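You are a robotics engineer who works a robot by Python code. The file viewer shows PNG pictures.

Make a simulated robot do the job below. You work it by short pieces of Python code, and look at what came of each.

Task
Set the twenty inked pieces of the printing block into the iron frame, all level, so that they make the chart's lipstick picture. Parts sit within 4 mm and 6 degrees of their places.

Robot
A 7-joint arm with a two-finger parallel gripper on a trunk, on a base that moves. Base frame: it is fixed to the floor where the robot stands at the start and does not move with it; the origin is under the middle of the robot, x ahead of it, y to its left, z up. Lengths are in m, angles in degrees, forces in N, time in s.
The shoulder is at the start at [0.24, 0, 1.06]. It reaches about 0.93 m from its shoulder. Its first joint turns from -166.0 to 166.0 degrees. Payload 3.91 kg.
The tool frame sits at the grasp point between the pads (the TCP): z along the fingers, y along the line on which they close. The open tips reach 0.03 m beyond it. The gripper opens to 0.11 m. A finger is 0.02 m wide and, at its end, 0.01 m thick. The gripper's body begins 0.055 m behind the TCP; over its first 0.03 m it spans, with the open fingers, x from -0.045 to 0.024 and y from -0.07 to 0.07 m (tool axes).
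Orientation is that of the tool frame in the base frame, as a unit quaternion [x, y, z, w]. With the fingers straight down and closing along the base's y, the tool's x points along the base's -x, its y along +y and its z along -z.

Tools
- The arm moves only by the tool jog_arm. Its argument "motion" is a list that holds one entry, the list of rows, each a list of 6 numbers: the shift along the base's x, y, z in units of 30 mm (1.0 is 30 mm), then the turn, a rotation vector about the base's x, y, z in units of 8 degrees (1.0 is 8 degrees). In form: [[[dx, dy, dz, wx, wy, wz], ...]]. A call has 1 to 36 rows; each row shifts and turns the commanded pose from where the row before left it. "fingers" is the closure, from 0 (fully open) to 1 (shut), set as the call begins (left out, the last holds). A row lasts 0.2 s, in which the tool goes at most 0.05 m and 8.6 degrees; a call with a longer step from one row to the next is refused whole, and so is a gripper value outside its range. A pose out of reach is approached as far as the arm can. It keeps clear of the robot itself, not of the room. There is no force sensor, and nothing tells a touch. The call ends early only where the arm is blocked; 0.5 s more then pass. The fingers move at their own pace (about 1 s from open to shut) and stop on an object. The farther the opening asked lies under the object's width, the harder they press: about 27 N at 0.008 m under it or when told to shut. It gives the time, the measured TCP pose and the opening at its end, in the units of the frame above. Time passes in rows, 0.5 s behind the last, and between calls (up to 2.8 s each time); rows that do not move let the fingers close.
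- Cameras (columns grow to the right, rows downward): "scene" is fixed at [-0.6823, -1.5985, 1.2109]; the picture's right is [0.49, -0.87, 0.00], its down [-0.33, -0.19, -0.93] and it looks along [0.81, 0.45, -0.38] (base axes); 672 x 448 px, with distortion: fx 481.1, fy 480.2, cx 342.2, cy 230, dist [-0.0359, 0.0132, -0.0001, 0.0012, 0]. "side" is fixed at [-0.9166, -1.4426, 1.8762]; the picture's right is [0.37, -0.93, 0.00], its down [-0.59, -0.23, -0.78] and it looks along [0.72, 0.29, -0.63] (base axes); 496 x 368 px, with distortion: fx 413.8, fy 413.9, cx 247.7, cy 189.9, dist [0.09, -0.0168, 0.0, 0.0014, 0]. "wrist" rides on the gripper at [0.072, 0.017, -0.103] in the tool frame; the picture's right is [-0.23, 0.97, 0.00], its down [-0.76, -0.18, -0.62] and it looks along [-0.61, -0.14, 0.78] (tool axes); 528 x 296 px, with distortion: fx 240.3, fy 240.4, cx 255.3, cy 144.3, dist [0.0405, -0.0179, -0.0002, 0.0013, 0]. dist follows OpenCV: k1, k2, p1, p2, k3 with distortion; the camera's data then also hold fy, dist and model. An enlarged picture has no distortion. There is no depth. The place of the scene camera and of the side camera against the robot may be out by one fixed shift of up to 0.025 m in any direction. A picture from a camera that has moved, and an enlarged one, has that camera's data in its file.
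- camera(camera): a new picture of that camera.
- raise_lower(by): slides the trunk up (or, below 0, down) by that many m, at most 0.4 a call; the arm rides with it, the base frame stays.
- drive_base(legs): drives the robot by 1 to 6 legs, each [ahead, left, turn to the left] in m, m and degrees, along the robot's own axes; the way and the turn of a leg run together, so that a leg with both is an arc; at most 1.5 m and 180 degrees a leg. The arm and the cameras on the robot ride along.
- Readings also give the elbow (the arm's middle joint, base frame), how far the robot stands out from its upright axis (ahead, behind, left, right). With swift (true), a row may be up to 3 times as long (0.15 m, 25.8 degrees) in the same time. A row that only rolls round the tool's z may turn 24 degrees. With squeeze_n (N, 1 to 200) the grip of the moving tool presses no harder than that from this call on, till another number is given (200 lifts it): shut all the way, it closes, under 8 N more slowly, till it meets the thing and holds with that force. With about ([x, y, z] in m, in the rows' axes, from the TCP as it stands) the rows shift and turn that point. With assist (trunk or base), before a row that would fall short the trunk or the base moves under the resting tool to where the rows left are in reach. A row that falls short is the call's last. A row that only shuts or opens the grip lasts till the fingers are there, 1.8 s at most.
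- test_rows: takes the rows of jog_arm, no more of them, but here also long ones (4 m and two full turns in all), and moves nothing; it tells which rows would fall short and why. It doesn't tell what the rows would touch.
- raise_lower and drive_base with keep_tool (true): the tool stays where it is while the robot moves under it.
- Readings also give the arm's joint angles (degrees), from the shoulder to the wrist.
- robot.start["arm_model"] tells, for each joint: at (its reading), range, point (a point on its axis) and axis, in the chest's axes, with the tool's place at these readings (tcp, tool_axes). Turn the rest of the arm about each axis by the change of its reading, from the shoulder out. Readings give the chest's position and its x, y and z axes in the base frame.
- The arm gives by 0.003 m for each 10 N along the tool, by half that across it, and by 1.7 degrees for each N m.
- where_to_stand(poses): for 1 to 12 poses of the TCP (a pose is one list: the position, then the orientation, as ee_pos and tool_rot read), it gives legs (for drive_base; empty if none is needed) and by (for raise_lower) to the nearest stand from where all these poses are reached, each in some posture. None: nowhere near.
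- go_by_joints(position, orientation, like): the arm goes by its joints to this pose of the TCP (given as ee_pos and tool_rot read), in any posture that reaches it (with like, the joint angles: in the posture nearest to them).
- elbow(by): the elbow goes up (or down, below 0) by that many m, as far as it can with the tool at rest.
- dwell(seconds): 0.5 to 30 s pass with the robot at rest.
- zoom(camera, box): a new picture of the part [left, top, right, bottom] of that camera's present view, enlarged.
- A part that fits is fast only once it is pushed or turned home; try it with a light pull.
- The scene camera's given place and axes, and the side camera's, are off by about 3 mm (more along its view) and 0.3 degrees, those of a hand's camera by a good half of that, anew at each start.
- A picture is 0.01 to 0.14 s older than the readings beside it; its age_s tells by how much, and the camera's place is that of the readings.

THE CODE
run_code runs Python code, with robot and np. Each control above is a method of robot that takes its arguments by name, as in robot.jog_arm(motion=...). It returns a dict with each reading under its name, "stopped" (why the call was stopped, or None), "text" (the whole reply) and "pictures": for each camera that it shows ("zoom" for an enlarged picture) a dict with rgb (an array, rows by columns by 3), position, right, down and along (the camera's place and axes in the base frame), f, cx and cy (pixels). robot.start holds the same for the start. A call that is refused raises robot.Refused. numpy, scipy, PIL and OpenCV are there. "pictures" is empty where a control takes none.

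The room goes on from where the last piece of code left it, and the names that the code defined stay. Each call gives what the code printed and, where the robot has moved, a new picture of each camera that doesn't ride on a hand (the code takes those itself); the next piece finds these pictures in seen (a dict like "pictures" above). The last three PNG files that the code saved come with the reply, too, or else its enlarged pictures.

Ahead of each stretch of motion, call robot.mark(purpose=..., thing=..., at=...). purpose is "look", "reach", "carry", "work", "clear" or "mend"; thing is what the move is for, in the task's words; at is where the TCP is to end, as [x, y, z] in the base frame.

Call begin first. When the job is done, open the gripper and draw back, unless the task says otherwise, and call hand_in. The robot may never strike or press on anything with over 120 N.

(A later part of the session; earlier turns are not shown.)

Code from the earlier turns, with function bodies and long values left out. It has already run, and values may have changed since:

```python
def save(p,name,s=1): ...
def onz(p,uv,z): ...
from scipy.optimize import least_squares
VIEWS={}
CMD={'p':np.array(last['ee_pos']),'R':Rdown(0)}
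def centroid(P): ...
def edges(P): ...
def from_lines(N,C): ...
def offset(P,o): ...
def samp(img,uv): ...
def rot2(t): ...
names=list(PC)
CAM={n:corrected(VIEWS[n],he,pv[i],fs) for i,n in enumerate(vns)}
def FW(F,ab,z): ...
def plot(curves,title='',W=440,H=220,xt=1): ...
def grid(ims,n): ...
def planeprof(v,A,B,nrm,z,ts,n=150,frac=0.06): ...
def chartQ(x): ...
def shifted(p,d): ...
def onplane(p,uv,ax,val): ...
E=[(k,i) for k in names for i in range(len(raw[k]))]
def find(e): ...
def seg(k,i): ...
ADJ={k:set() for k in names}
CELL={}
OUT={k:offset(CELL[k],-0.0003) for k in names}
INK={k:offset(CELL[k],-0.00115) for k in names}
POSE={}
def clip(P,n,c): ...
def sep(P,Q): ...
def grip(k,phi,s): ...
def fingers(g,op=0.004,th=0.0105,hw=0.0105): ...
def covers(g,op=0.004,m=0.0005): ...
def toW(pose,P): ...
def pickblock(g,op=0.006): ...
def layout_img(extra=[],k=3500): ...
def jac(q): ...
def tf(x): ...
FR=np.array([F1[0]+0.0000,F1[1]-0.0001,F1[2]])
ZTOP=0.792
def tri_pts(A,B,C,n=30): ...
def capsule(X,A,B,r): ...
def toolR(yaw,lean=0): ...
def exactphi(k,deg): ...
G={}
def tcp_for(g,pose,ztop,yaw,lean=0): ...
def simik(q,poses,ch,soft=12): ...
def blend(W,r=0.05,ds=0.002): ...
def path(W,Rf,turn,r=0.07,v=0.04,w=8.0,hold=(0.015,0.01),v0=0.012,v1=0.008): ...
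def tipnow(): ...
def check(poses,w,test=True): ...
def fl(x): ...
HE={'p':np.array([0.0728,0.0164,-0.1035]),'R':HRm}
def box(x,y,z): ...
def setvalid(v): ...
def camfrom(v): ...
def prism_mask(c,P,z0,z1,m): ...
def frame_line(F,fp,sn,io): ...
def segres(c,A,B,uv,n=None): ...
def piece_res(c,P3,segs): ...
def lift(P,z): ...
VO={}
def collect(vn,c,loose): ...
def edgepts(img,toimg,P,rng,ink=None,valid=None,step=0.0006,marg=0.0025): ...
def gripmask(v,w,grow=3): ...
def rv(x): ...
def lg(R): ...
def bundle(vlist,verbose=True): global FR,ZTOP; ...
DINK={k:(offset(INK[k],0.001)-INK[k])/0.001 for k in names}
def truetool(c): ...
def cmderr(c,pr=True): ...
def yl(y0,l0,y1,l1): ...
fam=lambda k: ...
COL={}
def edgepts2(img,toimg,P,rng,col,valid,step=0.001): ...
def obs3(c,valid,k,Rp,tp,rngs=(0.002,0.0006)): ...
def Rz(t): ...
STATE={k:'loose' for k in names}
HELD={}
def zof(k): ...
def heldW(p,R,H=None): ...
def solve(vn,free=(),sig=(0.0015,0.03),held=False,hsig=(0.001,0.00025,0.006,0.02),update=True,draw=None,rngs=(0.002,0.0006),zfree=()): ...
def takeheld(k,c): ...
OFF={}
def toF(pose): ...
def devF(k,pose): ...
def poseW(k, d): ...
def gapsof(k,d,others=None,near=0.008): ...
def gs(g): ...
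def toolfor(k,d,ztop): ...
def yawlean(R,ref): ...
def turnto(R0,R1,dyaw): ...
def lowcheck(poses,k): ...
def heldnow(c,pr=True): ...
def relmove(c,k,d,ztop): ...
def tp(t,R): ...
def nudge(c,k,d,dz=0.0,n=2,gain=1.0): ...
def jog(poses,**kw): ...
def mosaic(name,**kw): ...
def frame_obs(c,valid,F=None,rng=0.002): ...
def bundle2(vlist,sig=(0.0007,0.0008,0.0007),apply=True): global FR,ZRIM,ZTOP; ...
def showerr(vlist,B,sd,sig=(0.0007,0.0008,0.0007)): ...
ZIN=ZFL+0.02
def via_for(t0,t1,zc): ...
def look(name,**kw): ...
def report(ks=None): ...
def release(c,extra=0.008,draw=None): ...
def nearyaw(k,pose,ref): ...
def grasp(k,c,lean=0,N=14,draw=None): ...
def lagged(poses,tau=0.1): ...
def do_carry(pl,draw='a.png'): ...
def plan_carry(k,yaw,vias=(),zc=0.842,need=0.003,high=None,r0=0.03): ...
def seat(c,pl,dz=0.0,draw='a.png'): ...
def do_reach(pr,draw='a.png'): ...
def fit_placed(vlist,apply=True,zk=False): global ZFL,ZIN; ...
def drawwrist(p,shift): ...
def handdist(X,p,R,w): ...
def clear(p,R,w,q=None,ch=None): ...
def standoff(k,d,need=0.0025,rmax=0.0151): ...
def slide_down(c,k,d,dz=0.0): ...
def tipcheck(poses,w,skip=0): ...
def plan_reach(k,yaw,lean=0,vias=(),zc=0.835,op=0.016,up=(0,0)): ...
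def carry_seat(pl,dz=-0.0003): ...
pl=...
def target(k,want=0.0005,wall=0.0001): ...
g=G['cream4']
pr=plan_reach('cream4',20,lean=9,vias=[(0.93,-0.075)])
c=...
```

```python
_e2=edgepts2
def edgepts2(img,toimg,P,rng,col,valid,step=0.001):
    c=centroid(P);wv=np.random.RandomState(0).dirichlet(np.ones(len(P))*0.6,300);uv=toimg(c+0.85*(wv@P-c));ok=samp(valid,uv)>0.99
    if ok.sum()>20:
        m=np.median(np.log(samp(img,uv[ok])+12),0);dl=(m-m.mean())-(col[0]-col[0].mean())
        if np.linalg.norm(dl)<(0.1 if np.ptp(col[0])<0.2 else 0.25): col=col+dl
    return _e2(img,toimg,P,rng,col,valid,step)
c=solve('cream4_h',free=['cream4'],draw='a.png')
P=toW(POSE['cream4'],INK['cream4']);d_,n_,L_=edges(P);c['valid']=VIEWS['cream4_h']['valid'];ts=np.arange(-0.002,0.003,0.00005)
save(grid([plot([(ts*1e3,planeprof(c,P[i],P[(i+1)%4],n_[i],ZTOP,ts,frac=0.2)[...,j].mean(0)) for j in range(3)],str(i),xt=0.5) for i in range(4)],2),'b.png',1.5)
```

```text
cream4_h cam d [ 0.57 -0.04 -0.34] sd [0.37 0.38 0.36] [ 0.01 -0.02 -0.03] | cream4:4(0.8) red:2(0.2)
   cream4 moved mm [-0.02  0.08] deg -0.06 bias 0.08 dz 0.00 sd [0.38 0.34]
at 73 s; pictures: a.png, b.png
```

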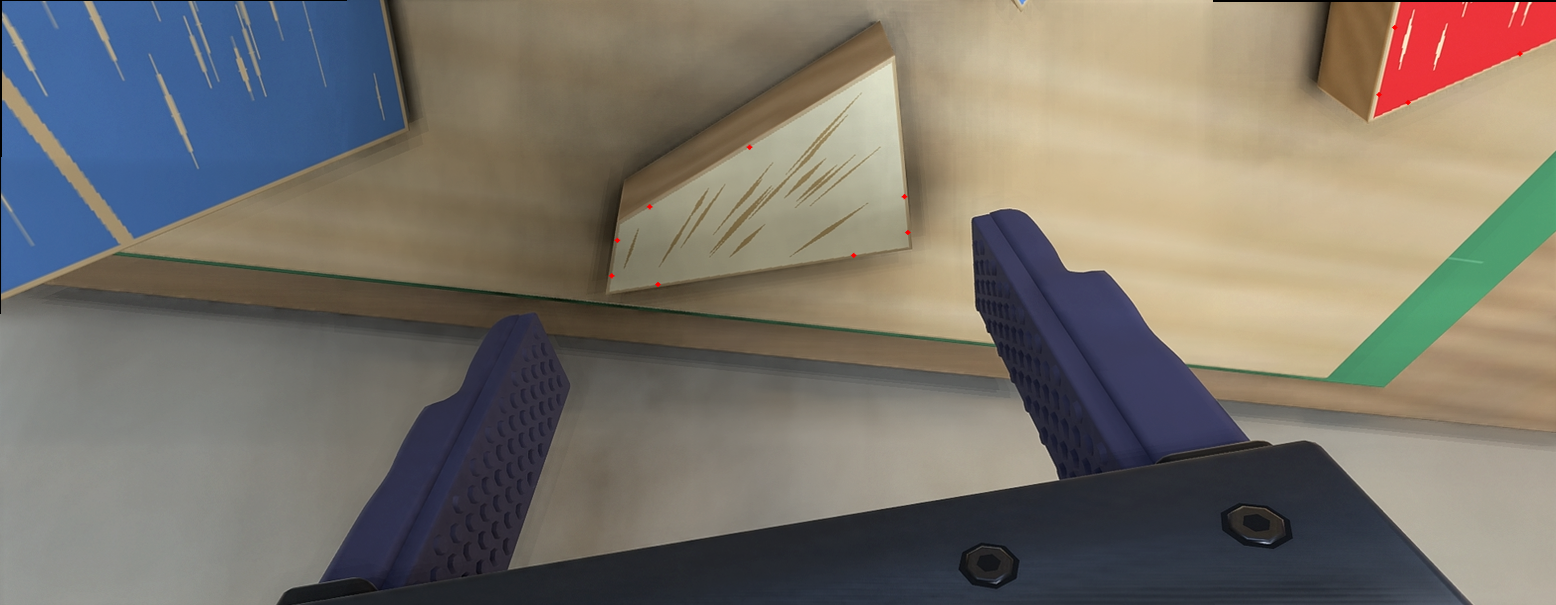

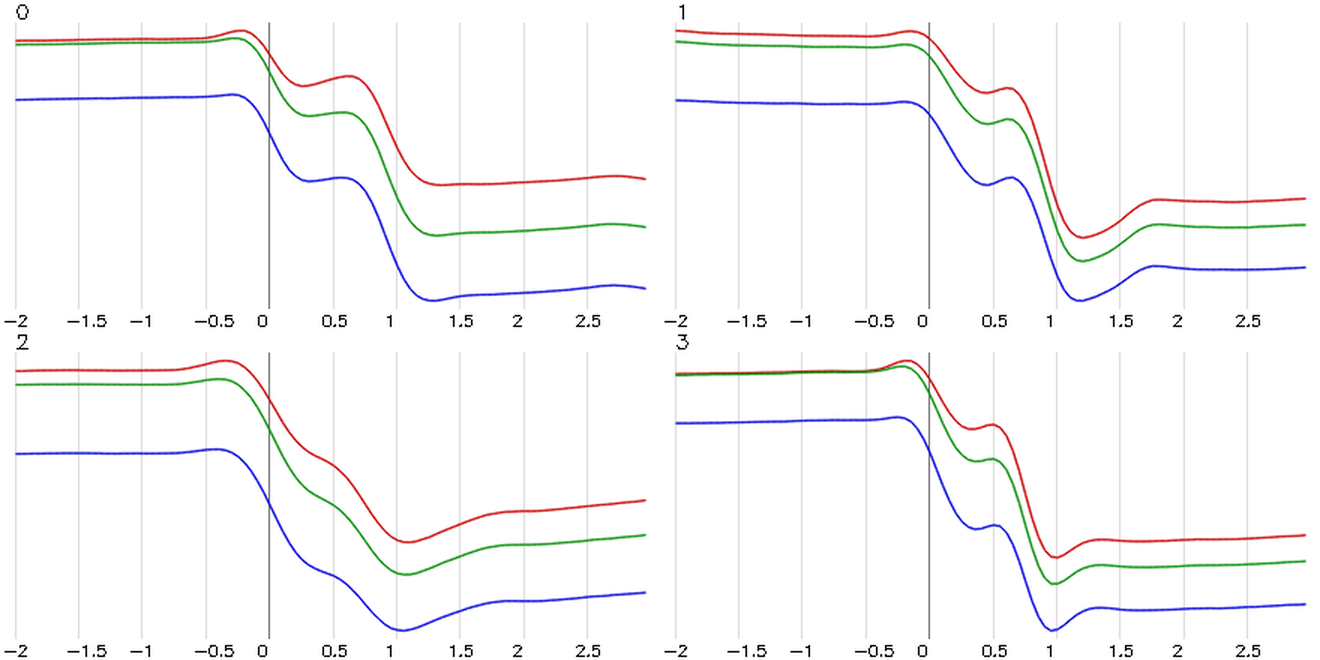

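```python
c=grasp('cream4',c,lean=9,draw='c.png')
pl=plan_carry('cream4',-2,vias=[(0.93,-0.075)])
if pl['ok']: c=carry_seat(pl)
```

```text
finger room 25.8 mm to bB1
t 75.2 n 1 p [ 1.1864 -0.0806  0.8124] err mm [ 1.2 -1.2  0.8] deg [-0.19  0.12 -0.23] w 0.0714 q [-27.2, 81.7, 100.3, 35.0, 90.7, 69.4, 151.0] elb [0.8028, -0.0752, 1.0889] ch [0.3702, -0.2077, 1.1488] None
width read 71.4, piece 72.5
cream4_g cam d [-0.05  0.09 -0.09] sd [0.49 0.49 0.49] [0.   0.01 0.  ] | cream4:2(0.1)
   cream4 moved mm [ 0.89 -1.42] deg -0.42 bias 0.05 dz 0.00 sd [0.78 0.87]
tip true-cmd mm [ 1.06 -0.77  0.39] rot deg [-0.14  0.07 -0.27]
grip depth mm 7.71 grip centre off mm [-0.17 -0.31  0.03]
cream4 target [-0.9   0.17] 0.00 L:0.23 | standoff [3. 0.] gap 3.2 LOW
rows 15 clear 25 mm wall at row 0 end 140 q end [-74.  91. 114. 136. 116.  68. 115.] margins [88. 28. 33.  9. 48. 42. 22.] max step 17.0
every row is in reach
held piece clear 3.2 mm of rim
held piece clear 3.0 mm of rim
fingers over []
t 78.7 n 15 p [ 0.8093 -0.1639  0.8201] err mm [ 0.1 -0.7 -0.5] deg [-0.06  0.16 -0.08] w 0.0711 q [-74.5, 90.4, 114.0, 136.1, 115.7, 69.2, 115.5] elb [0.5989, 0.1288, 1.1334] ch [0.3716, -0.2081, 1.1475] None
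cream4_p cam d [-0.05 -0.38 -0.27] sd [0.25 0.14 0.18] [-0.04 -0.01  0.  ] | yellow:1(0.0) bR1:3(0.3) cream5:2(0.2) held:3(0.2) rightin:1(0.7) rightout:1(0.3) leftin:1(0.2) leftout:1(0.2)
  in-hand change mm [-0.26 -0.05  0.03] deg [ 0.03 -0.02  0.  ] sd [0.11 0.19 0.24] bias 0.07
tip true-cmd mm [ 0.24 -0.72 -0.74] rot deg [-0.08  0.09 -0.01]
  held cream4 dev a,b mm [2.54 0.4 ] deg -0.01 above seat mm 1.59 tilt [-0.1   0.06] gaps L:3.66
target [-0.9   0.17] 0.00 L:0.23
move mm [-0.08  3.46 -1.89] deg [ 0.1  -0.06  0.01]
t 79.5 n 3 p [ 0.81   -0.1601  0.82  ] err mm [ 0.9 -0.3  1.3] deg [-0.28  0.23 -0.1 ] w 0.0711 q [-75.0, 90.6, 114.1, 135.8, 115.5, 68.7, 116.2] elb [0.5961, 0.1294, 1.1356] ch [0.3716, -0.2083, 1.1475] None
cream4_s cam d [-0.34  0.07 -0.59] sd [0.25 0.16 0.19] [0.   0.01 0.01] | yellow:1(0.1) bR1:3(0.3) cream5:2(0.2) held:3(0.2) rightin:1(0.6) rightout:1(0.4) leftout:1(0.3)
  in-hand change mm [ 0.01 -0.02  0.02] deg [ 0.02 -0.02 -0.01] sd [0.11 0.19 0.24] bias 0.06
tip true-cmd mm [ 0.73 -0.8   0.52] rot deg [-0.34  0.17 -0.07]
  held cream4 dev a,b mm [-0.87  0.67] deg -0.07 above seat mm 0.96 tilt [-0.28  0.06] gaps L:0.22
at 80 s; pictures: scene, side, c.png, a.png, b.png
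```

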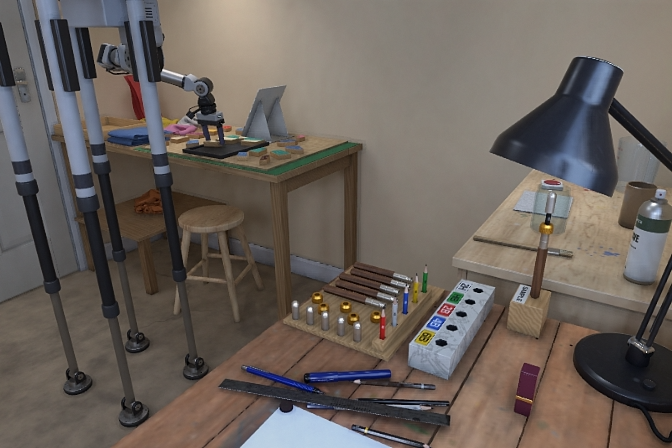

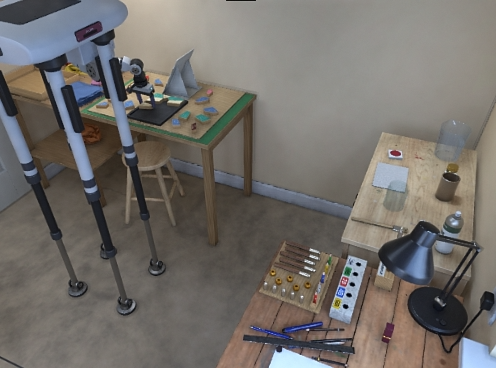

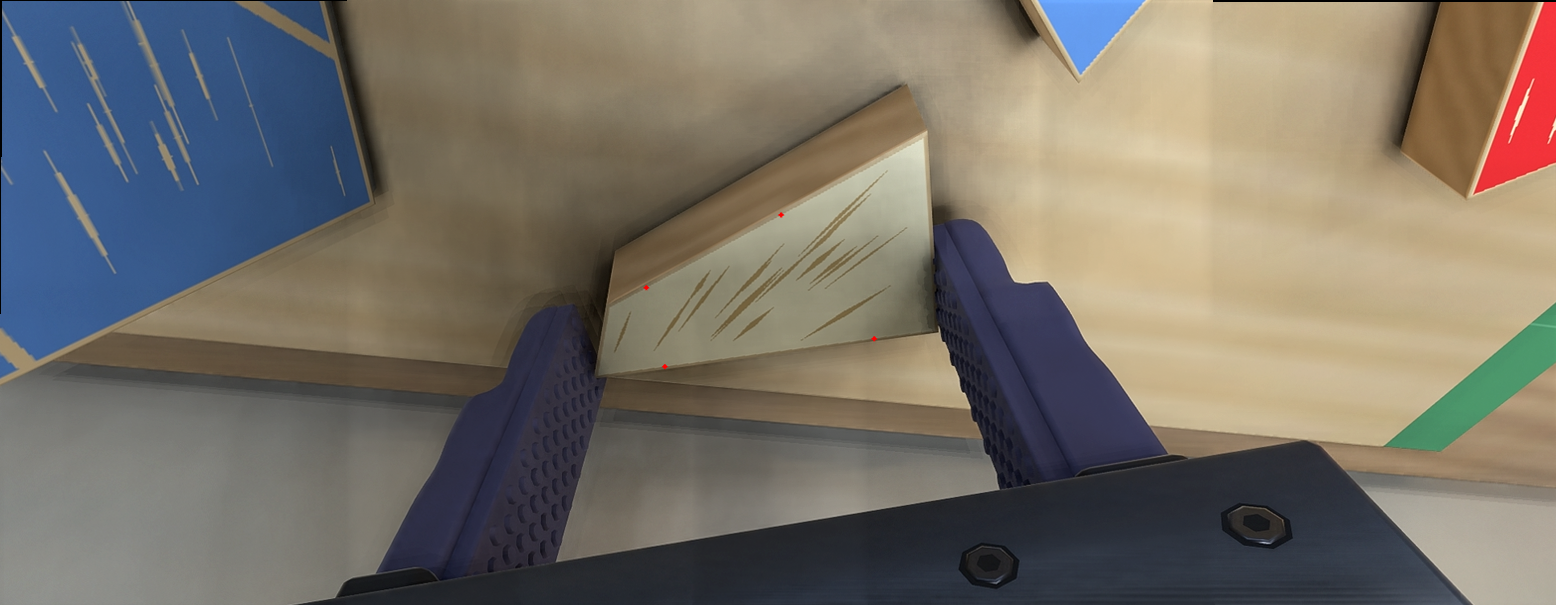

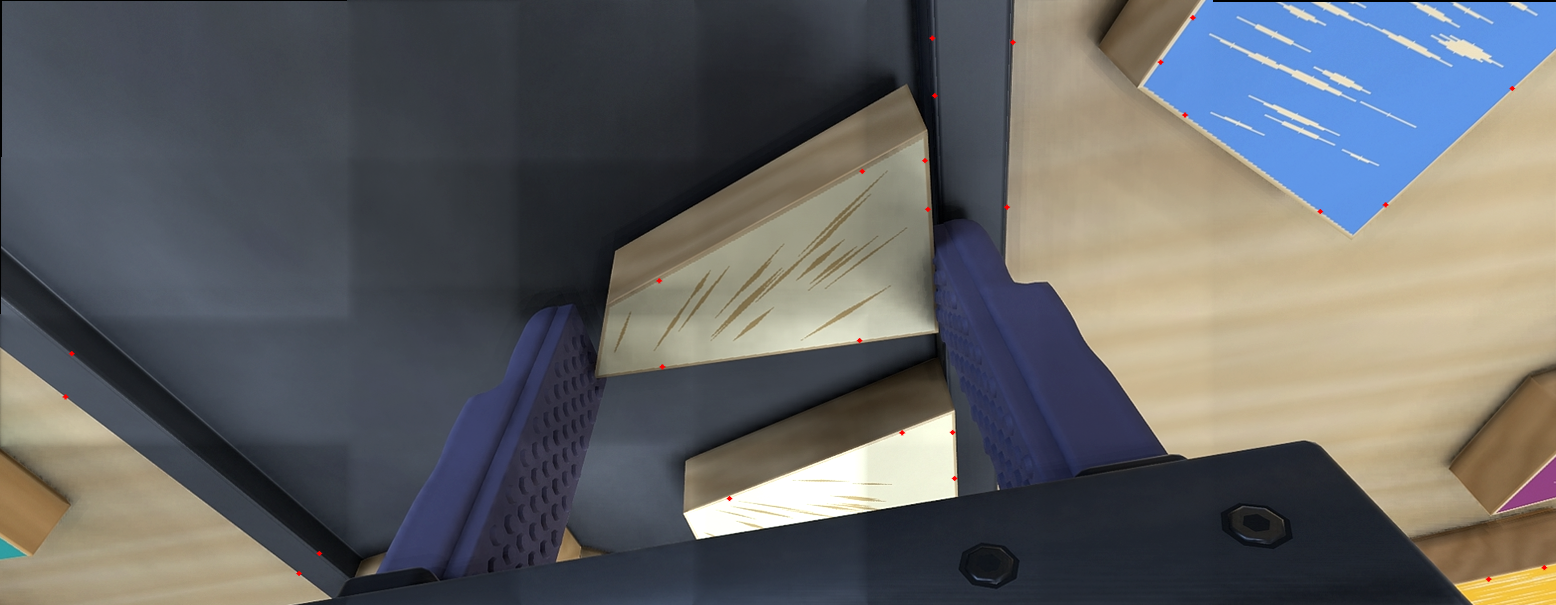

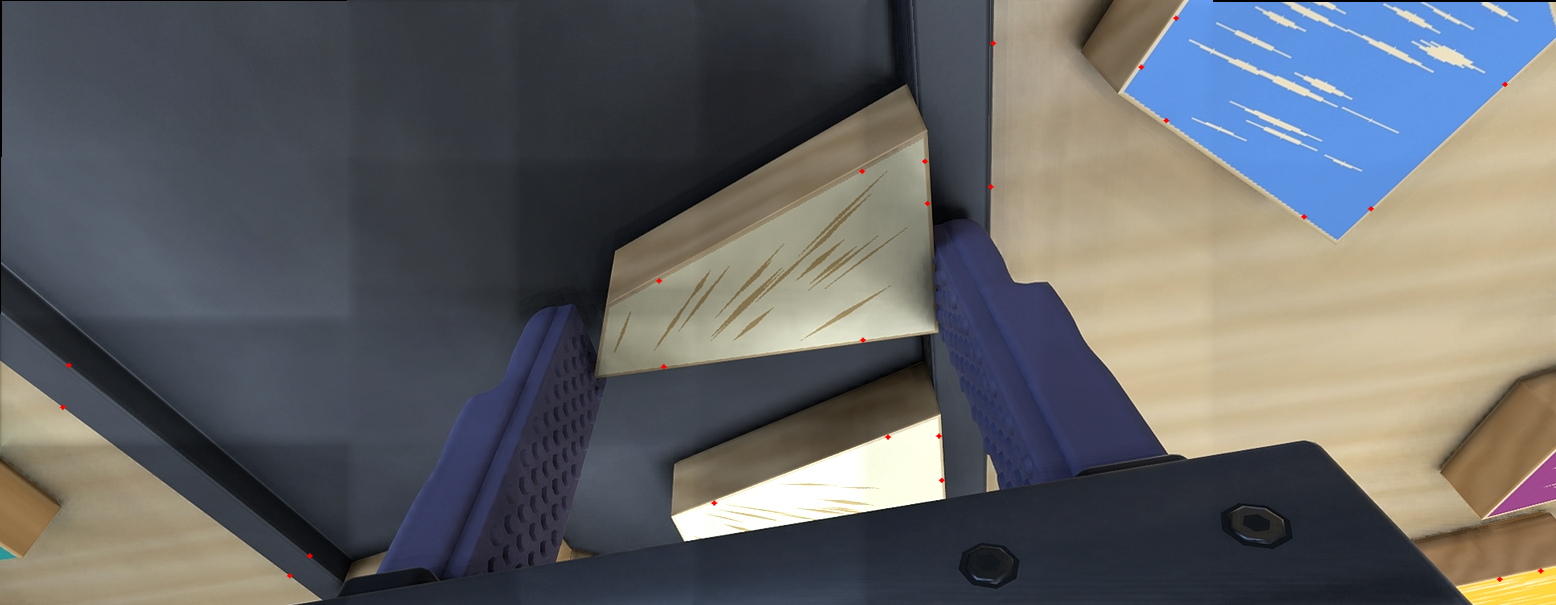

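```python
nudge(c,'cream4',np.array([-0.0009,0.0,0]),dz=-0.0003)
c=release(c if False else look('cream4_s2',held=True),draw='a.png')
print(fit_placed([n for n in VO if n.split('_')[-1] in('p','s','r') and any(VO[n]['state'][k]=='placed' for k in VO[n]['p'])])[1][:,3]*1e3);report()
```

```text
move mm [-0.65  0.1  -1.29] deg [ 0.28 -0.06  0.07]
t 80.3 n 2 p [ 0.8093 -0.1589  0.8186] err mm [0.9 1.  1.2] deg [-0.1  -0.06 -0.24] w 0.0711 q [-74.7, 90.5, 114.5, 136.0, 116.5, 68.9, 115.7] elb [0.5957, 0.1335, 1.137] ch [0.3716, -0.2083, 1.1475] None
cream4_s2 cam d [ 0.08 -1.04 -0.65] sd [0.25 0.17 0.19] [ 0.   -0.02 -0.03] | yellow:1(0.2) bR1:3(0.4) cream5:2(0.2) held:3(0.2) rightin:1(0.6) rightout:1(0.5) leftout:1(0.4)
  in-hand change mm [ 0.02 -0.01  0.02] deg [ 0.02 -0.02 -0.02] sd [0.12 0.19 0.24] bias 0.06
opened 0.0804 t 81.1
cream4_r cam d [ 0.48 -0.53 -0.32] sd [0.25 0.17 0.18] [-0.01 -0.01 -0.03] | yellow:1(0.1) bR1:3(0.4) cream5:2(0.3) cream4:4(0.3) rightin:1(0.5) rightout:1(0.3) leftout:1(0.2)
   cream4 moved mm [-1.1  -0.03] deg 0.30 bias -0.04 dz -0.00 sd [0.22 0.11]
  cream4  dev [-0.75 -0.73] deg 0.08 L:0.35
ZIN 796.39 +- 0.08 rms 0.52
[ 0.0524  0.1282 -0.0439  0.1452 -0.014  -0.0291]
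  cream3  dev [0.37 0.55] deg -0.15 T:0.51 cream5:1.84 teal4:0.65 teal3:1.12
  cream2  dev [0.03 0.53] deg -0.08 R:1.06 teal4:0.48
  cream5  dev [-0.81 -0.39] deg 0.07 L:0.30 cream3:1.84 teal3:1.04
  teal4   dev [0.52 0.65] deg 0.03 R:0.61 T:0.45 cream3:0.65 cream2:0.48
  teal3   dev [-0.08  0.29] deg -0.08 L:1.01 T:0.80 cream3:1.12 cream5:1.04
  cream4  dev [-0.75 -0.89] deg 0.07 L:0.35
at 81 s; pictures: scene, side, a.png
```

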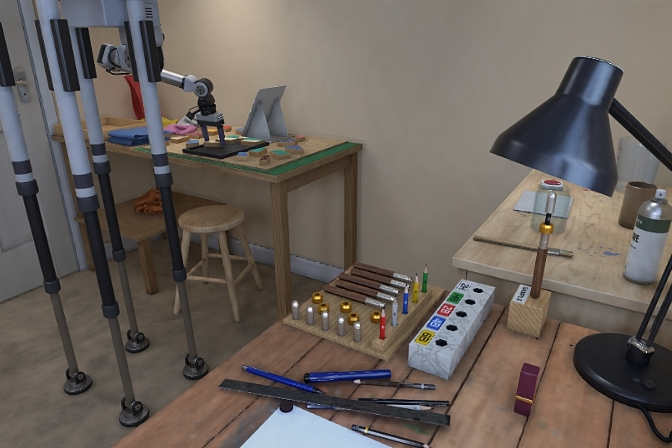

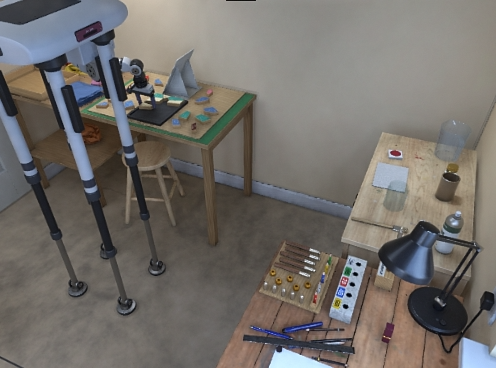

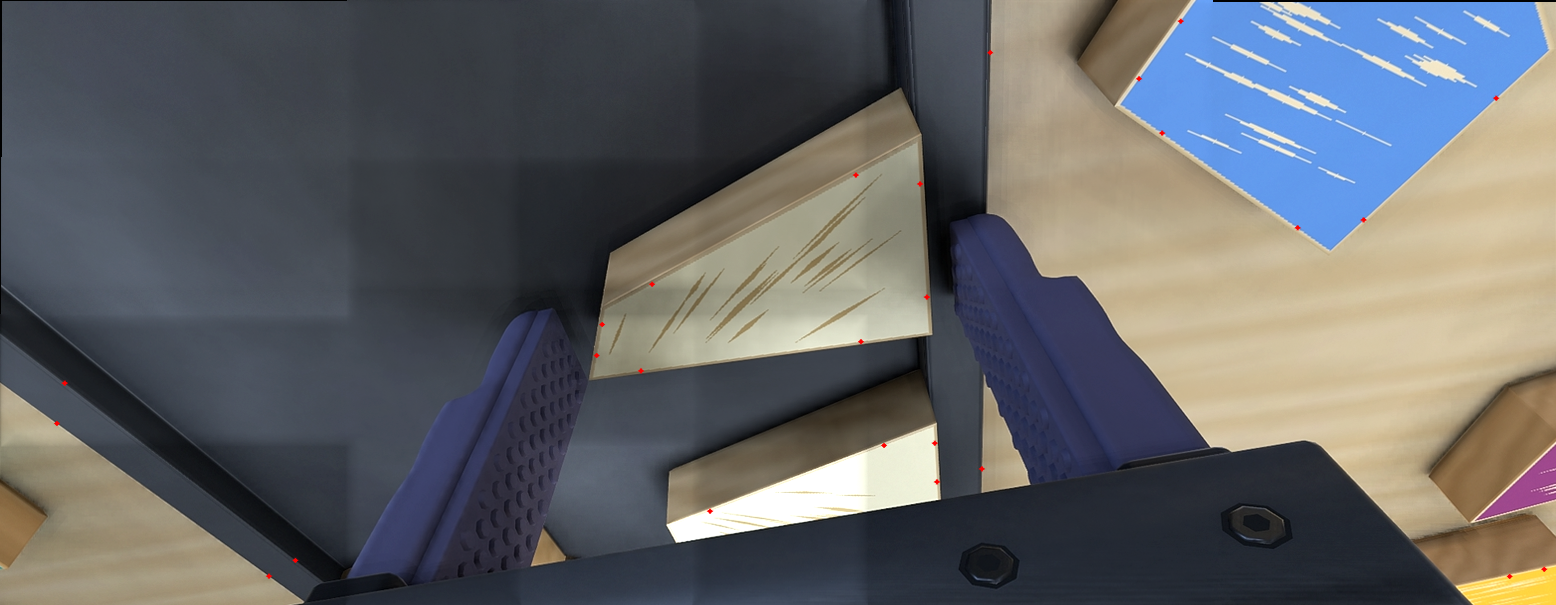

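```python
for k in('red','yellow','purple','maroon'): G[k]['D']=0.0045
pr=plan_reach('red',209,vias=[(0.90,-0.03)])
print([(round(clear(p,R,0.06)[0]*1e3),clear(p,R,0.06)[1]) for (p,R) in pr['poses']][-8:])
if pr['ok']: c=do_reach(pr)
```

```text
rows 29 clear 28 mm wall at row 27 end 29 q end [-40.  82.  92.  36.  93.  82. -25.] margins [87. 31. 35. 10. 51. 29. 56.] max step 7.0
every row is in reach
yaw -2 -> 209 tips clear 2.9 mm of cream4
[(115, 'fing'), (128, 'fing'), (148, 'fing'), (58, 'wall'), (45, 'wall'), (33, 'wall'), (28, 'wall'), (29, 'wall')]
t 87.3 n 29 p [1.1211 0.0547 0.8419] err mm [1.  0.5 1.8] deg [-0.39  0.14  0.25] w 0.0595 q [-38.8, 81.4, 91.1, 33.3, 93.6, 82.4, -23.9] elb [0.7689, -0.0119, 1.0978] ch [0.3717, -0.2091, 1.1519] None
red_h cam d [-0.11  0.43 -0.39] sd [0.35 0.38 0.43] [ 0.03 -0.01 -0.02] | bB1:2(0.3) red:5(0.2)
   red moved mm [-0.75  0.1 ] deg 0.02 bias 0.08 dz 0.00 sd [0.35 0.32]
tip true-cmd mm [0.26 0.75 1.18] rot deg [-0.24  0.21  0.27]
at 87 s; pictures: scene, side, a.png
```

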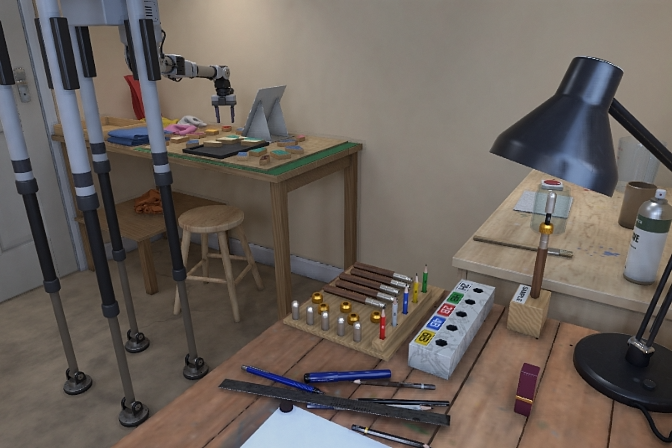

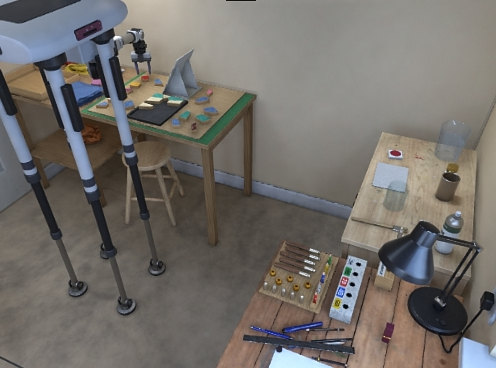

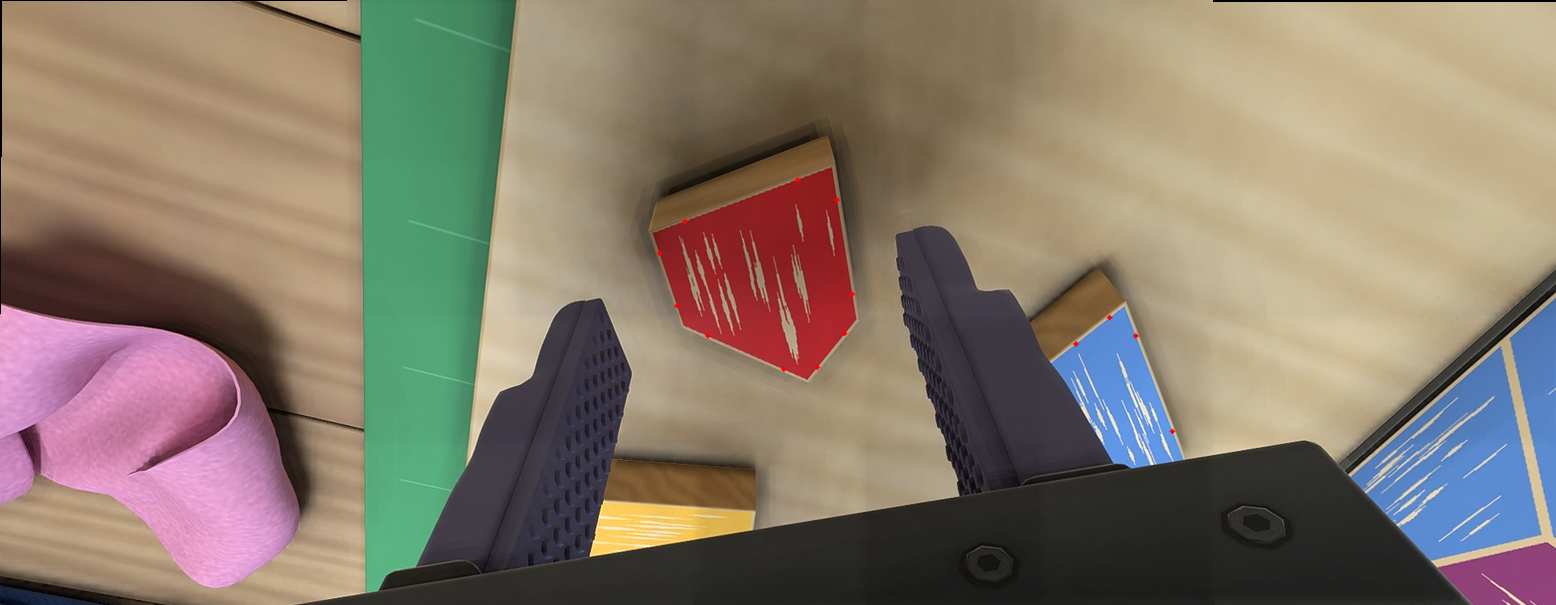

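```python
vl=[n for n in VO if n in CAM and not n.endswith('_s2') and (len([k for k in VO[n]['p'] if VO[n]['state'][k]=='loose'])+len(VO[n]['f'])>=2 or n.endswith('_h'))]
z0=ZTOP;FR0=FR.copy();DEV={k:devF(k,POSE[k]) for k in names if STATE[k]=='placed'}
o,B,sd=bundle2(vl,sig=(0.0006,0.0008,0.0007),apply=False)
e_=np.array([b[3][:3]*0.7 for b in B if b[0]=='cmd']);print('cmd-true sd',e_.std(0))
def shapefit(apply=False):
    groups={};
    for e in E: groups.setdefault(find(e),[]).append(e)
    gl=[g for g in groups.values() if len(g)>1];gi={e:i for i,g in enumerate(gl) for e in g};info=[]
    for g in gl:
        k,i=g[0];d,n,L=edges(CELL[k]);X=np.concatenate([[CELL[a][j],CELL[a][(j+1)%len(CELL[a])]] for a,j in g]);s=X@d[i];info.append((d[i],n[i],s.min(),s.max()))
    rows=[];rhs=[];nob=0;NS=2*len(gl)+2+len(COL);fams=list(COL);blocks=[]
    for vn,o_ in VO.items():
        if 'pose' not in o_ or vn.endswith('s2'): continue
        c=CAM[vn]
        for k,segs in o_['p'].items():
            rng=np.linalg.norm(np.r_[toW(o_['pose'][k],centroid(OUT[k])),0.79]-c['position'])
            if len(segs)<3 or rng>0.3: continue
            d,n,L=edges(INK[k]);ps=o_['pose'][k];cen=centroid(INK[k]);blk=[]
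            for i,uv in segs.items():
                X=(onz(c,uv,o_['z'][k])[:,:2]-ps[:2])@rot2(ps[2])
                for x in X:
                    a=np.zeros(NS)
                    if (k,i) in gi:
                        j=gi[k,i];dd,nn,s0,s1=info[j];t=(x@dd-s0)/(s1-s0);sg=np.sign(nn@n[i]);a[2*j]=sg*(1-t);a[2*j+1]=sg*t
                    else: a[2*len(gl)+(0 if abs(n[i,0])>0.5 else 1)]=1
                    a[2*len(gl)+2+fams.index(fam(k))]=1;r=x-cen;sg=0.05+0.25*rng
                    blk.append((a/sg,np.array([n[i,0],n[i,1],n[i]@[-r[1],r[0]],n[i]@r,1])/sg,(x-INK[k][i])@n[i]*1e3/sg))
            blocks.append(blk)
    H=np.diag(np.r_[np.full(2*len(gl),1/0.3**2),1/0.15**2,1/0.15**2,np.full(len(COL),1/0.15**2)]);b=np.zeros(NS);pre=0;cnt=0
    for blk in blocks:
        A=np.array([x[0] for x in blk]);C=np.array([x[1] for x in blk]);y=np.array([x[2] for x in blk]);M=np.eye(len(y))-C@np.linalg.solve(C.T@C+np.diag([1e-4,1e-4,1e-8,1/2.5**2,1/0.05**2]),C.T);H+=A.T@M@A;b+=A.T@M@y;pre+=y@M@y;cnt+=len(y)-3
    x=np.linalg.solve(H,b);print('shape chi2/dof %.2f -> %.2f'%(pre/cnt,(pre-x@b)/cnt),len(blocks),'obs; walls',x[2*len(gl):2*len(gl)+2].round(2),dict(zip(fams,x[2*len(gl)+2:].round(2))))
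    new={}
    for k in names:
        P=CELL[k];d,n,L=edges(P);N=[];C=[]
        for i in range(len(P)):
            A,B_=P[i].copy(),P[(i+1)%len(P)].copy()
            if (k,i) in gi:
                j=gi[k,i];dd,nn,s0,s1=info[j];f=lambda X:X+nn*1e-3*(x[2*j]+(x[2*j+1]-x[2*j])*(X@dd-s0)/(s1-s0));A,B_=f(A),f(B_)
            else: o_=n[i]*1e-3*x[2*len(gl)+(0 if abs(n[i,0])>0.5 else 1)];A,B_=A+o_,B_+o_
            e=(B_-A)/np.linalg.norm(B_-A);m=np.array([e[1],-e[0]]);N.append(m);C.append(m@A)
        new[k]=from_lines(N,C)
    print({k:round(float(np.abs(new[k]-CELL[k]).max())*1e3,2) for k in names});return new
new=shapefit()
print({k:round(np.ptp(new[k][:,0])*1e3,2) for k in('cream5','red','cream2','teal1','yellow','teal2','purple','maroon','bL1','bR1')},{k:round(np.ptp(CELL[k][:,0])*1e3,2) for k in('cream5','red','cream2','teal1','yellow','teal2','purple','maroon','bL1','bR1')})
save(VIEWS['red_h']['rgb'][::4,::4],'a.png')
```

```text
{'p': 0.48, 'f': 0.36, 'ee': 0.74, 'pic': 0.69, 'cmd': 0.77, 't': 0.81}
hp [  72.73   16.67 -103.54] +- [0.14 0.1  0.26]; dp [-0.14 -0.05  0.38] +- [0.17 0.22 0.28]; z [790.17] +- [0.26]; sc [3.22] +- [1.06]; F [  817.67  -220.12 -1610.3 ] +- [0.25 0.12 0.53]; fp [ 95.72 130.7   13.07 784.7 ] +- [0.08 0.24 0.04 0.27]; pad [9.87 0.73] +- [0.1  0.11]; fs [0.19] +- [0.52]; co [0.28 0.19 0.72] +- [0.16 0.17 0.16]; cr [-0.96 -0.44 -0.51] +- [0.61 0.61 0.63]; bf [-3.63] +- [0.43]; 
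ink offs {'yellow': -0.08, 'purple': -0.07, 'cream1': -0.0, 'bB1': 0.13, 'cream3': 0.15, 'cream2': 0.19, 'bR1': 0.18, 'pink': 0.04, 'bR2': 0.04, 'cream5': 0.03, 'teal1': -0.03, 'teal4': 0.11, 'teal3': -0.01, 'bL2': 0.09, 'teal2': 0.06, 'bL1': 0.04, 'maroon': -0.04, 'bB2': 0.08, 'cream4': 0.11, 'red': 0.0}
cmd-true sd [0.5468 0.5824 0.53  ]
shape chi2/dof 0.59 -> 0.15 57 obs; walls [0.15 0.01] {'yellow': np.float64(-0.06), 'purple': np.float64(-0.08), 'cream': np.float64(0.07), 'blue': np.float64(0.06), 'pink': np.float64(-0.03), 'teal': np.float64(0.0), 'maroon': np.float64(0.0), 'red': np.float64(0.06)}
{'yellow': 0.16, 'purple': 0.22, 'cream1': 0.15, 'bB1': 0.22, 'cream3': 0.18, 'cream2': 0.31, 'bR1': 0.15, 'pink': 0.16, 'bR2': 0.46, 'cream5': 0.18, 'teal1': 0.15, 'teal4': 0.22, 'teal3': 0.15, 'bL2': 0.21, 'teal2': 0.16, 'bL1': 0.24, 'maroon': 0.11, 'bB2': 0.46, 'cream4': 0.24, 'red': 0.2}
{'cream5': np.float64(73.36), 'red': np.float64(44.0), 'cream2': np.float64(73.01), 'teal1': np.float64(73.26), 'yellow': np.float64(44.2), 'teal2': np.float64(72.96), 'purple': np.float64(38.25), 'maroon': np.float64(26.05), 'bL1': np.float64(63.21), 'bR1': np.float64(62.92)} {'cream5': np.float64(73.39), 'red': np.float64(44.03), 'cream2': np.float64(72.71), 'teal1': np.float64(73.17), 'yellow': np.float64(44.16), 'teal2': np.float64(72.8), 'purple': np.float64(38.22), 'maroon': np.float64(26.09), 'bL1': np.float64(63.1), 'bR1': np.float64(62.69)}
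at 87 s; pictures: a.png
```

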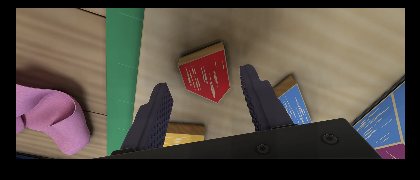

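```python
def adopt(new):
    for k in names:
        CELL[k]=new[k];OUT[k]=offset(CELL[k],-0.0003);INK[k]=offset(CELL[k],-0.00115);DINK[k]=(offset(INK[k],0.001)-INK[k])/0.001
        D_=G[k]['D'];G[k]=grip(k,exactphi(k,np.degrees(G[k]['phi'])),G[k]['s']);G[k]['D']=D_
adopt(new)
o,B,sd=bundle2(vl,sig=(0.0006,0.0008,0.0007),apply=True)
for k in DEV: POSE[k]=poseW(k,DEV[k])
def placed_views(since=None): return [n for n in VO if n.split('_')[-1] in('p','s','r') and any(VO[n]['state'][k]=='placed' for k in VO[n]['p'])]
fit_placed(placed_views());report()
c=solve('red_h',free=['red'])
c=grasp('red',c,draw='a.png')
```

```text
{'p': 0.4, 'f': 0.36, 'ee': 0.73, 'pic': 0.69, 'cmd': 0.77, 't': 0.81}
hp [  72.73   16.67 -103.57] +- [0.14 0.1  0.26]; dp [-0.15 -0.03  0.36] +- [0.17 0.22 0.28]; z [790.2] +- [0.26]; sc [1.19] +- [1.02]; F [  817.58  -220.13 -1610.3 ] +- [0.25 0.12 0.53]; fp [ 95.75 130.82  13.07 784.67] +- [0.08 0.24 0.04 0.27]; pad [9.87 0.74] +- [0.1  0.11]; fs [0.18] +- [0.52]; co [0.27 0.19 0.72] +- [0.16 0.17 0.16]; cr [-0.96 -0.47 -0.51] +- [0.61 0.61 0.63]; bf [-3.48] +- [0.43]; 
ink offs {'yellow': -0.06, 'purple': -0.01, 'cream1': -0.01, 'bB1': 0.15, 'cream3': 0.17, 'cream2': 0.21, 'bR1': 0.15, 'pink': 0.05, 'bR2': 0.03, 'cream5': 0.11, 'teal1': -0.02, 'teal4': 0.04, 'teal3': -0.01, 'bL2': 0.1, 'teal2': 0.11, 'bL1': -0.01, 'maroon': 0.03, 'bB2': 0.14, 'cream4': 0.17, 'red': 0.04}
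ZIN 796.29 +- 0.08 rms 0.41
  cream3  dev [0.53 0.57] deg -0.19 T:0.45 cream5:1.90 teal4:0.48 teal3:1.03
  cream2  dev [0.09 0.78] deg 0.03 R:0.80 teal4:0.38
  cream5  dev [-0.58 -0.31] deg 0.11 L:0.29 cream3:1.90 teal3:1.08
  teal4   dev [0.53 0.75] deg -0.00 R:0.37 T:0.36 cream3:0.48 cream2:0.38
  teal3   dev [0.07 0.37] deg 0.00 L:0.96 T:0.74 cream3:1.03 cream5:1.08
  cream4  dev [-0.51 -0.88] deg 0.25 L:0.31
red_h cam d [ 0.04  0.2  -0.2 ] sd [0.35 0.37 0.41] [ 0.02 -0.01 -0.01] | bB1:2(0.2) red:5(0.2)
   red moved mm [-0.4   0.01] deg 0.01 bias 0.02 dz 0.00 sd [0.35 0.3 ]
finger room 41.8 mm to bB1
t 89.7 n 1 p [1.1198 0.0547 0.8162] err mm [0.6 1.  1.3] deg [ 0.09 -0.33 -0.04] w 0.0428 q [-38.5, 79.4, 91.8, 32.5, 94.3, 79.9, -23.5] elb [0.7695, -0.0177, 1.0856] ch [0.3716, -0.209, 1.152] None
width read 42.8, piece 43.4
red_g cam d [-0.03 -0.03 -0.07] sd [0.34 0.36 0.37] [0. 0. 0.] | bB1:3(0.2) red:3(0.1)
   red moved mm [-0.13  0.37] deg -0.03 bias 0.02 dz 0.00 sd [0.32 0.32]
tip true-cmd mm [0.36 0.65 1.17] rot deg [ 0.13 -0.29  0.03]
grip depth mm 4.13 grip centre off mm [-0.23 -0.06 -0.  ]
at 90 s; pictures: scene, side, a.png
```

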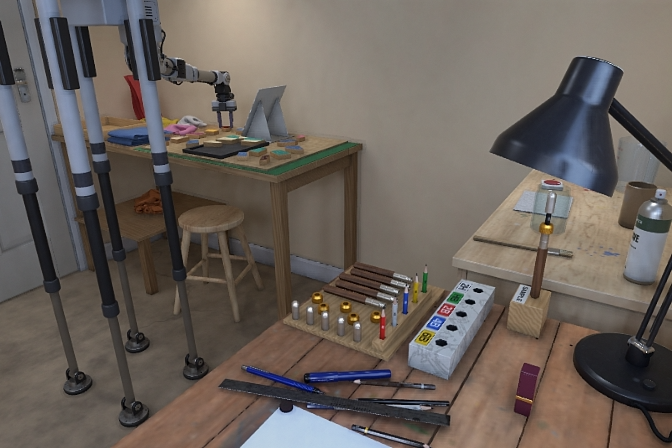

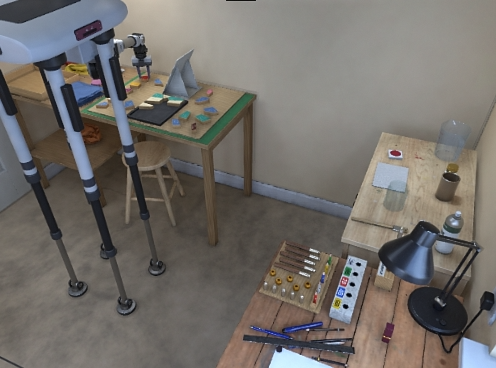

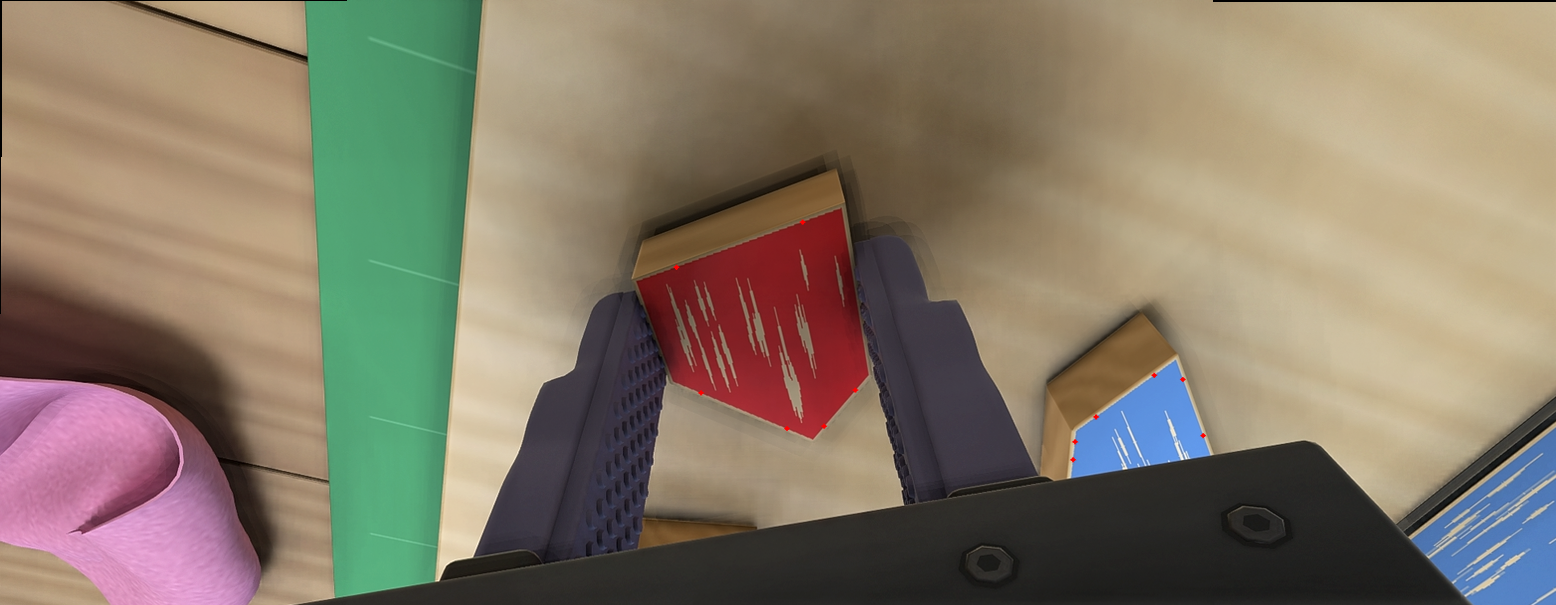

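```python
def centre(k,prefer=None,cap=0.0012):
    """pose with the most even gaps to what is placed"""
    d0=np.r_[OFF[k],0] if prefer is None else prefer;keys=list(gapsof(k,d0,near=0.004));oth=[j for j in keys if len(j)>1]
    def f(x):
        g=gapsof(k,d0+x*[1e-3,1e-3,0.01],oth,None);return np.r_[x*[0.12,0.12,0.3],[min(0,g[j]-cap)*1e3 for j in keys]]
    return d0+least_squares(f,np.zeros(3)).x*[1e-3,1e-3,0.01]
def plan_high(k,yaw,d,vias=(),zc=0.846,h=0.005):
    print(k,'entry',np.round(d[:2]*1e3,2),'%.2f'%np.degrees(d[2]),gs(gapsof(k,d)))
    p1,R1=toolfor(k,d,ZIN+0.02+h);R1=rv(-HE['cr'])@R1;t1=p1+0.03*R1[:,2]-HE['co'];y1=yawlean(R1,yaw);t0=tipnow();z2=max(zc,t1[2]+0.025)
    W=[t0,np.r_[t0[:2],zc]]+[np.r_[v_,zc] for v_ in vias]+[np.r_[t1[:2],z2],t1]
    poses=path(W,turnto(CMD['R'],R1,y1-CMD['yaw']),abs(y1-CMD['yaw']),r=[0.03]+[0.06]*len(vias)+[0.016],hold=(0.028,z2-t1[2]-0.004),v1=0.003,w=8.2)
    cl,ok=check(poses,G[k]['w']);lc=min(lowcheck(poses,k),lowcheck(lagged(poses),k))
    return dict(k=k,d=d,poses=poses,y1=y1,low=False,ok=ok and cl>0.006 and lc>0.002)
dfin=target('red',want=0.0006);dent=centre('red',prefer=np.array([-0.0002,-0.002,0]),cap=0.0015);print(gs(gapsof('red',dfin)),dfin)
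pl=plan_high('red',-2,dent,vias=[(0.92,-0.04)])
if pl['ok']: c=do_carry(pl)
```

```text
cream3:0.57 cream2:0.58 cream5:1.26 teal4:1.29 teal3:1.15 [ 0.0001  0.0002 -0.0004]
red entry [-0.26 -2.  ] 0.11 cream3:1.82 cream2:0.93 cream5:0.95 teal4:3.18 teal3:2.45
rows 29 clear 29 mm wall at row 1 end 49 q end [-57.  86. 103. 118. 100.  81. 120.] margins [92. 36. 44. 28. 64. 30. 52.] max step 8.0
every row is in reach
held piece clear 4.3 mm of cream2
held piece clear 4.3 mm of cream2
t 96.0 n 29 p [ 0.8884 -0.2214  0.8477] err mm [0.5 1.6 1.3] deg [-0.09 -0.    0.06] w 0.0428 q [-57.3, 85.6, 102.8, 118.4, 99.8, 81.0, 119.6] elb [0.6924, 0.0758, 1.115] ch [0.3706, -0.2086, 1.1501] None
red_p cam d [-0.43 -0.28 -0.28] sd [0.22 0.24 0.14] [-0.02  0.02  0.01] | cream3:1(0.1) cream2:3(0.2) cream5:3(0.2) teal4:2(0.2) teal3:3(0.2) held:3(0.1) rightin:1(0.2) rightout:1(0.1) topout:1(0.2) leftout:1(0.3)
  in-hand change mm [-0.01  0.    0.  ] deg [0.01 0.   0.02] sd [0.14 0.16 0.24] bias 0.00
tip true-cmd mm [-0.01  0.68  0.56] rot deg [-0.08 -0.03  0.06]
  held red dev a,b mm [-0.78 -2.32] deg 0.22 above seat mm 24.84 tilt [-0.02 -0.02] gaps cream3:1.64 cream2:1.44 cream5:0.42 teal4:3.74 teal3:2.31
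at 96 s; pictures: scene, side, a.png
```

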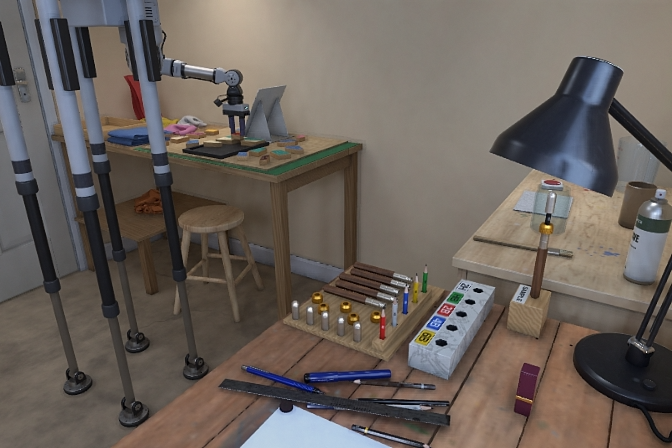

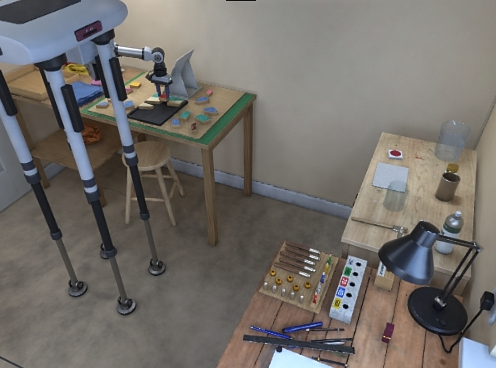

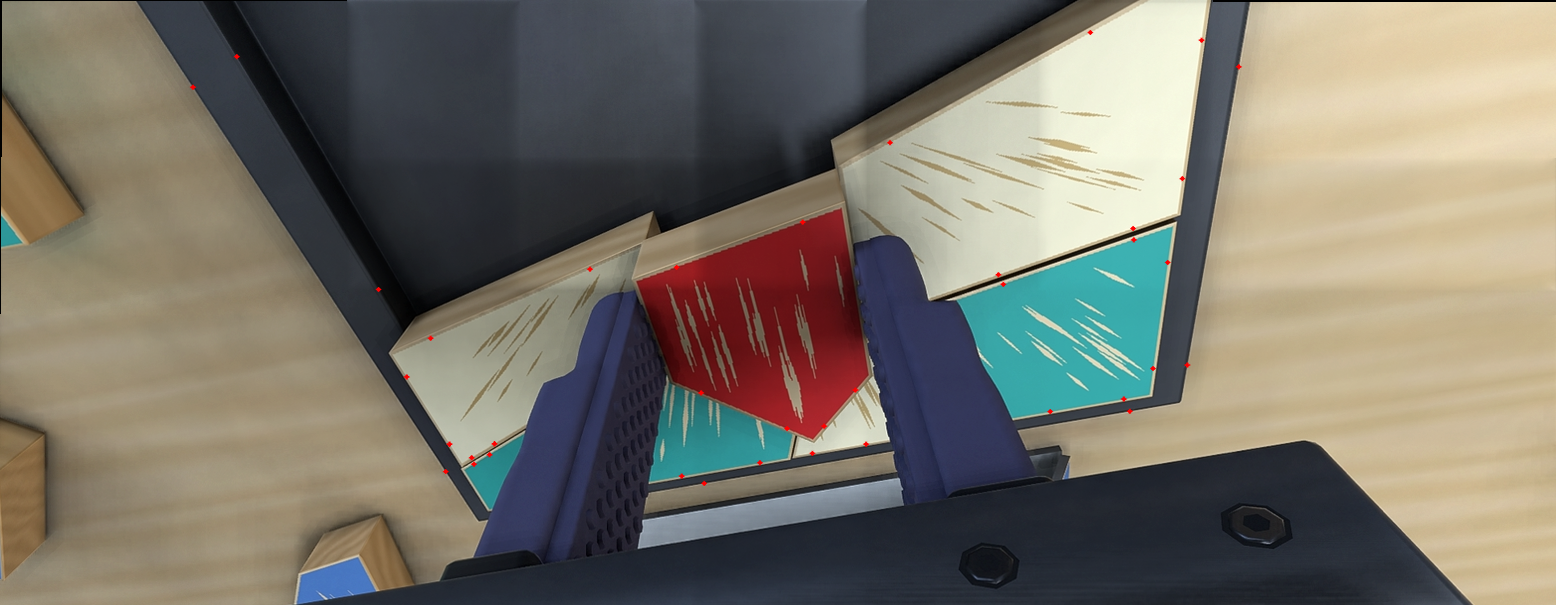

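```python
def depth(): return 0.03-(HELD['t']+HELD['R']@np.r_[G[HELD['k']]['c'],0])[2]
def insert(c,k,dent,dfin,hfin,draw='b.png',tag='_s'):
    d,h,tl=heldnow(c,False);ta,Ra=relmove(c,k,dent,ZIN+h);tb,Rb=relmove(c,k,dfin,ZIN+hfin);t0=tipnow();print('side move mm',np.round((ta-t0)*1e3,2),'down %.1f'%((h-hfin)*1e3))
    hs=[h-0.0015,0.0205,0.017];P=[tp(ta+[0,0,x-h],Ra) for x in hs if x<h-0.0005];x=0.017
    n=max(2,int(np.ceil((x-hfin)/0.0055)))
    for i in range(1,n+1):
        a=i/n;b=np.clip((a-0.3)/0.6,0,1);P.append(tp(np.r_[ta[:2]+(tb-ta)[:2]*b,ta[2]-h+x+(hfin-x)*(1-(1-a)**1.3)],rv(lg(Rb@Ra.T)*b)@Ra))
    jog(P);CMD['yaw']=yawlean(CMD['R'],CMD['yaw'])
    c=look(k+tag,held=True,hsig=(0.001,0.0005,0.012,0.02),free=[j for j in ADJ[k] if STATE[j]=='placed'],sig=(0.0005,0.008),draw=draw);cmderr(c);heldnow(c);return c
print(depth());dfin=target('red',want=0.0006)
c=insert(c,'red',centre('red',prefer=np.array([-0.0002,-0.002,0]),cap=0.0015),dfin,depth()+0.0011)
save(robot.zoom(camera='scene',box=[185,105,275,165])['pictures']['zoom'],'c.png',1.6)
```

```text
0.00413288828758163
side move mm [ 0.29 -0.54  0.  ] down 19.6
t 97.8 n 6 p [ 0.89   -0.2241  0.8261] err mm [-0.4 -0.1 -0.7] deg [ 0.   -0.02 -0.04] w 0.0428 q [-56.5, 84.4, 105.0, 116.9, 101.8, 79.6, 120.2] elb [0.6953, 0.0694, 1.1044] ch [0.3706, -0.2086, 1.1501] None
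red_s cam d [-0.17  0.52  0.58] sd [0.23 0.23 0.13] [ 0.03 -0.    0.01] | cream3:2(0.2) cream2:3(0.2) cream5:3(0.1) teal4:4(0.3) teal3:3(0.1) held:3(0.1) rightin:1(0.2) rightout:1(0.2) topout:1(0.2) leftout:1(0.3)
  in-hand change mm [ 0.  0. -0.] deg [0.03 0.01 0.  ] sd [0.19 0.27 0.44] bias -0.00
   cream3 moved mm [ 0.06 -0.03] deg 0.04 bias 0.01 dz 0.00 sd [0.22 0.24]
   cream2 moved mm [-0.03  0.03] deg 0.08 bias 0.05 dz 0.00 sd [0.2  0.17]
   cream5 moved mm [-0.06 -0.08] deg 0.02 bias -0.02 dz -0.00 sd [0.16 0.16]
   teal4 moved mm [-0.01  0.04] deg 0.07 bias -0.00 dz -0.00 sd [0.19 0.13]
tip true-cmd mm [-0.02  0.23  0.27] rot deg [-0.02 -0.09 -0.05]
  held red dev a,b mm [0.58 0.21] deg -0.13 above seat mm 4.95 tilt [ 0.06 -0.09] gaps cream3:0.95 cream2:0.07 cream5:1.66 teal4:0.86 teal3:1.60
at 98 s; pictures: scene, side, b.png, c.png
```

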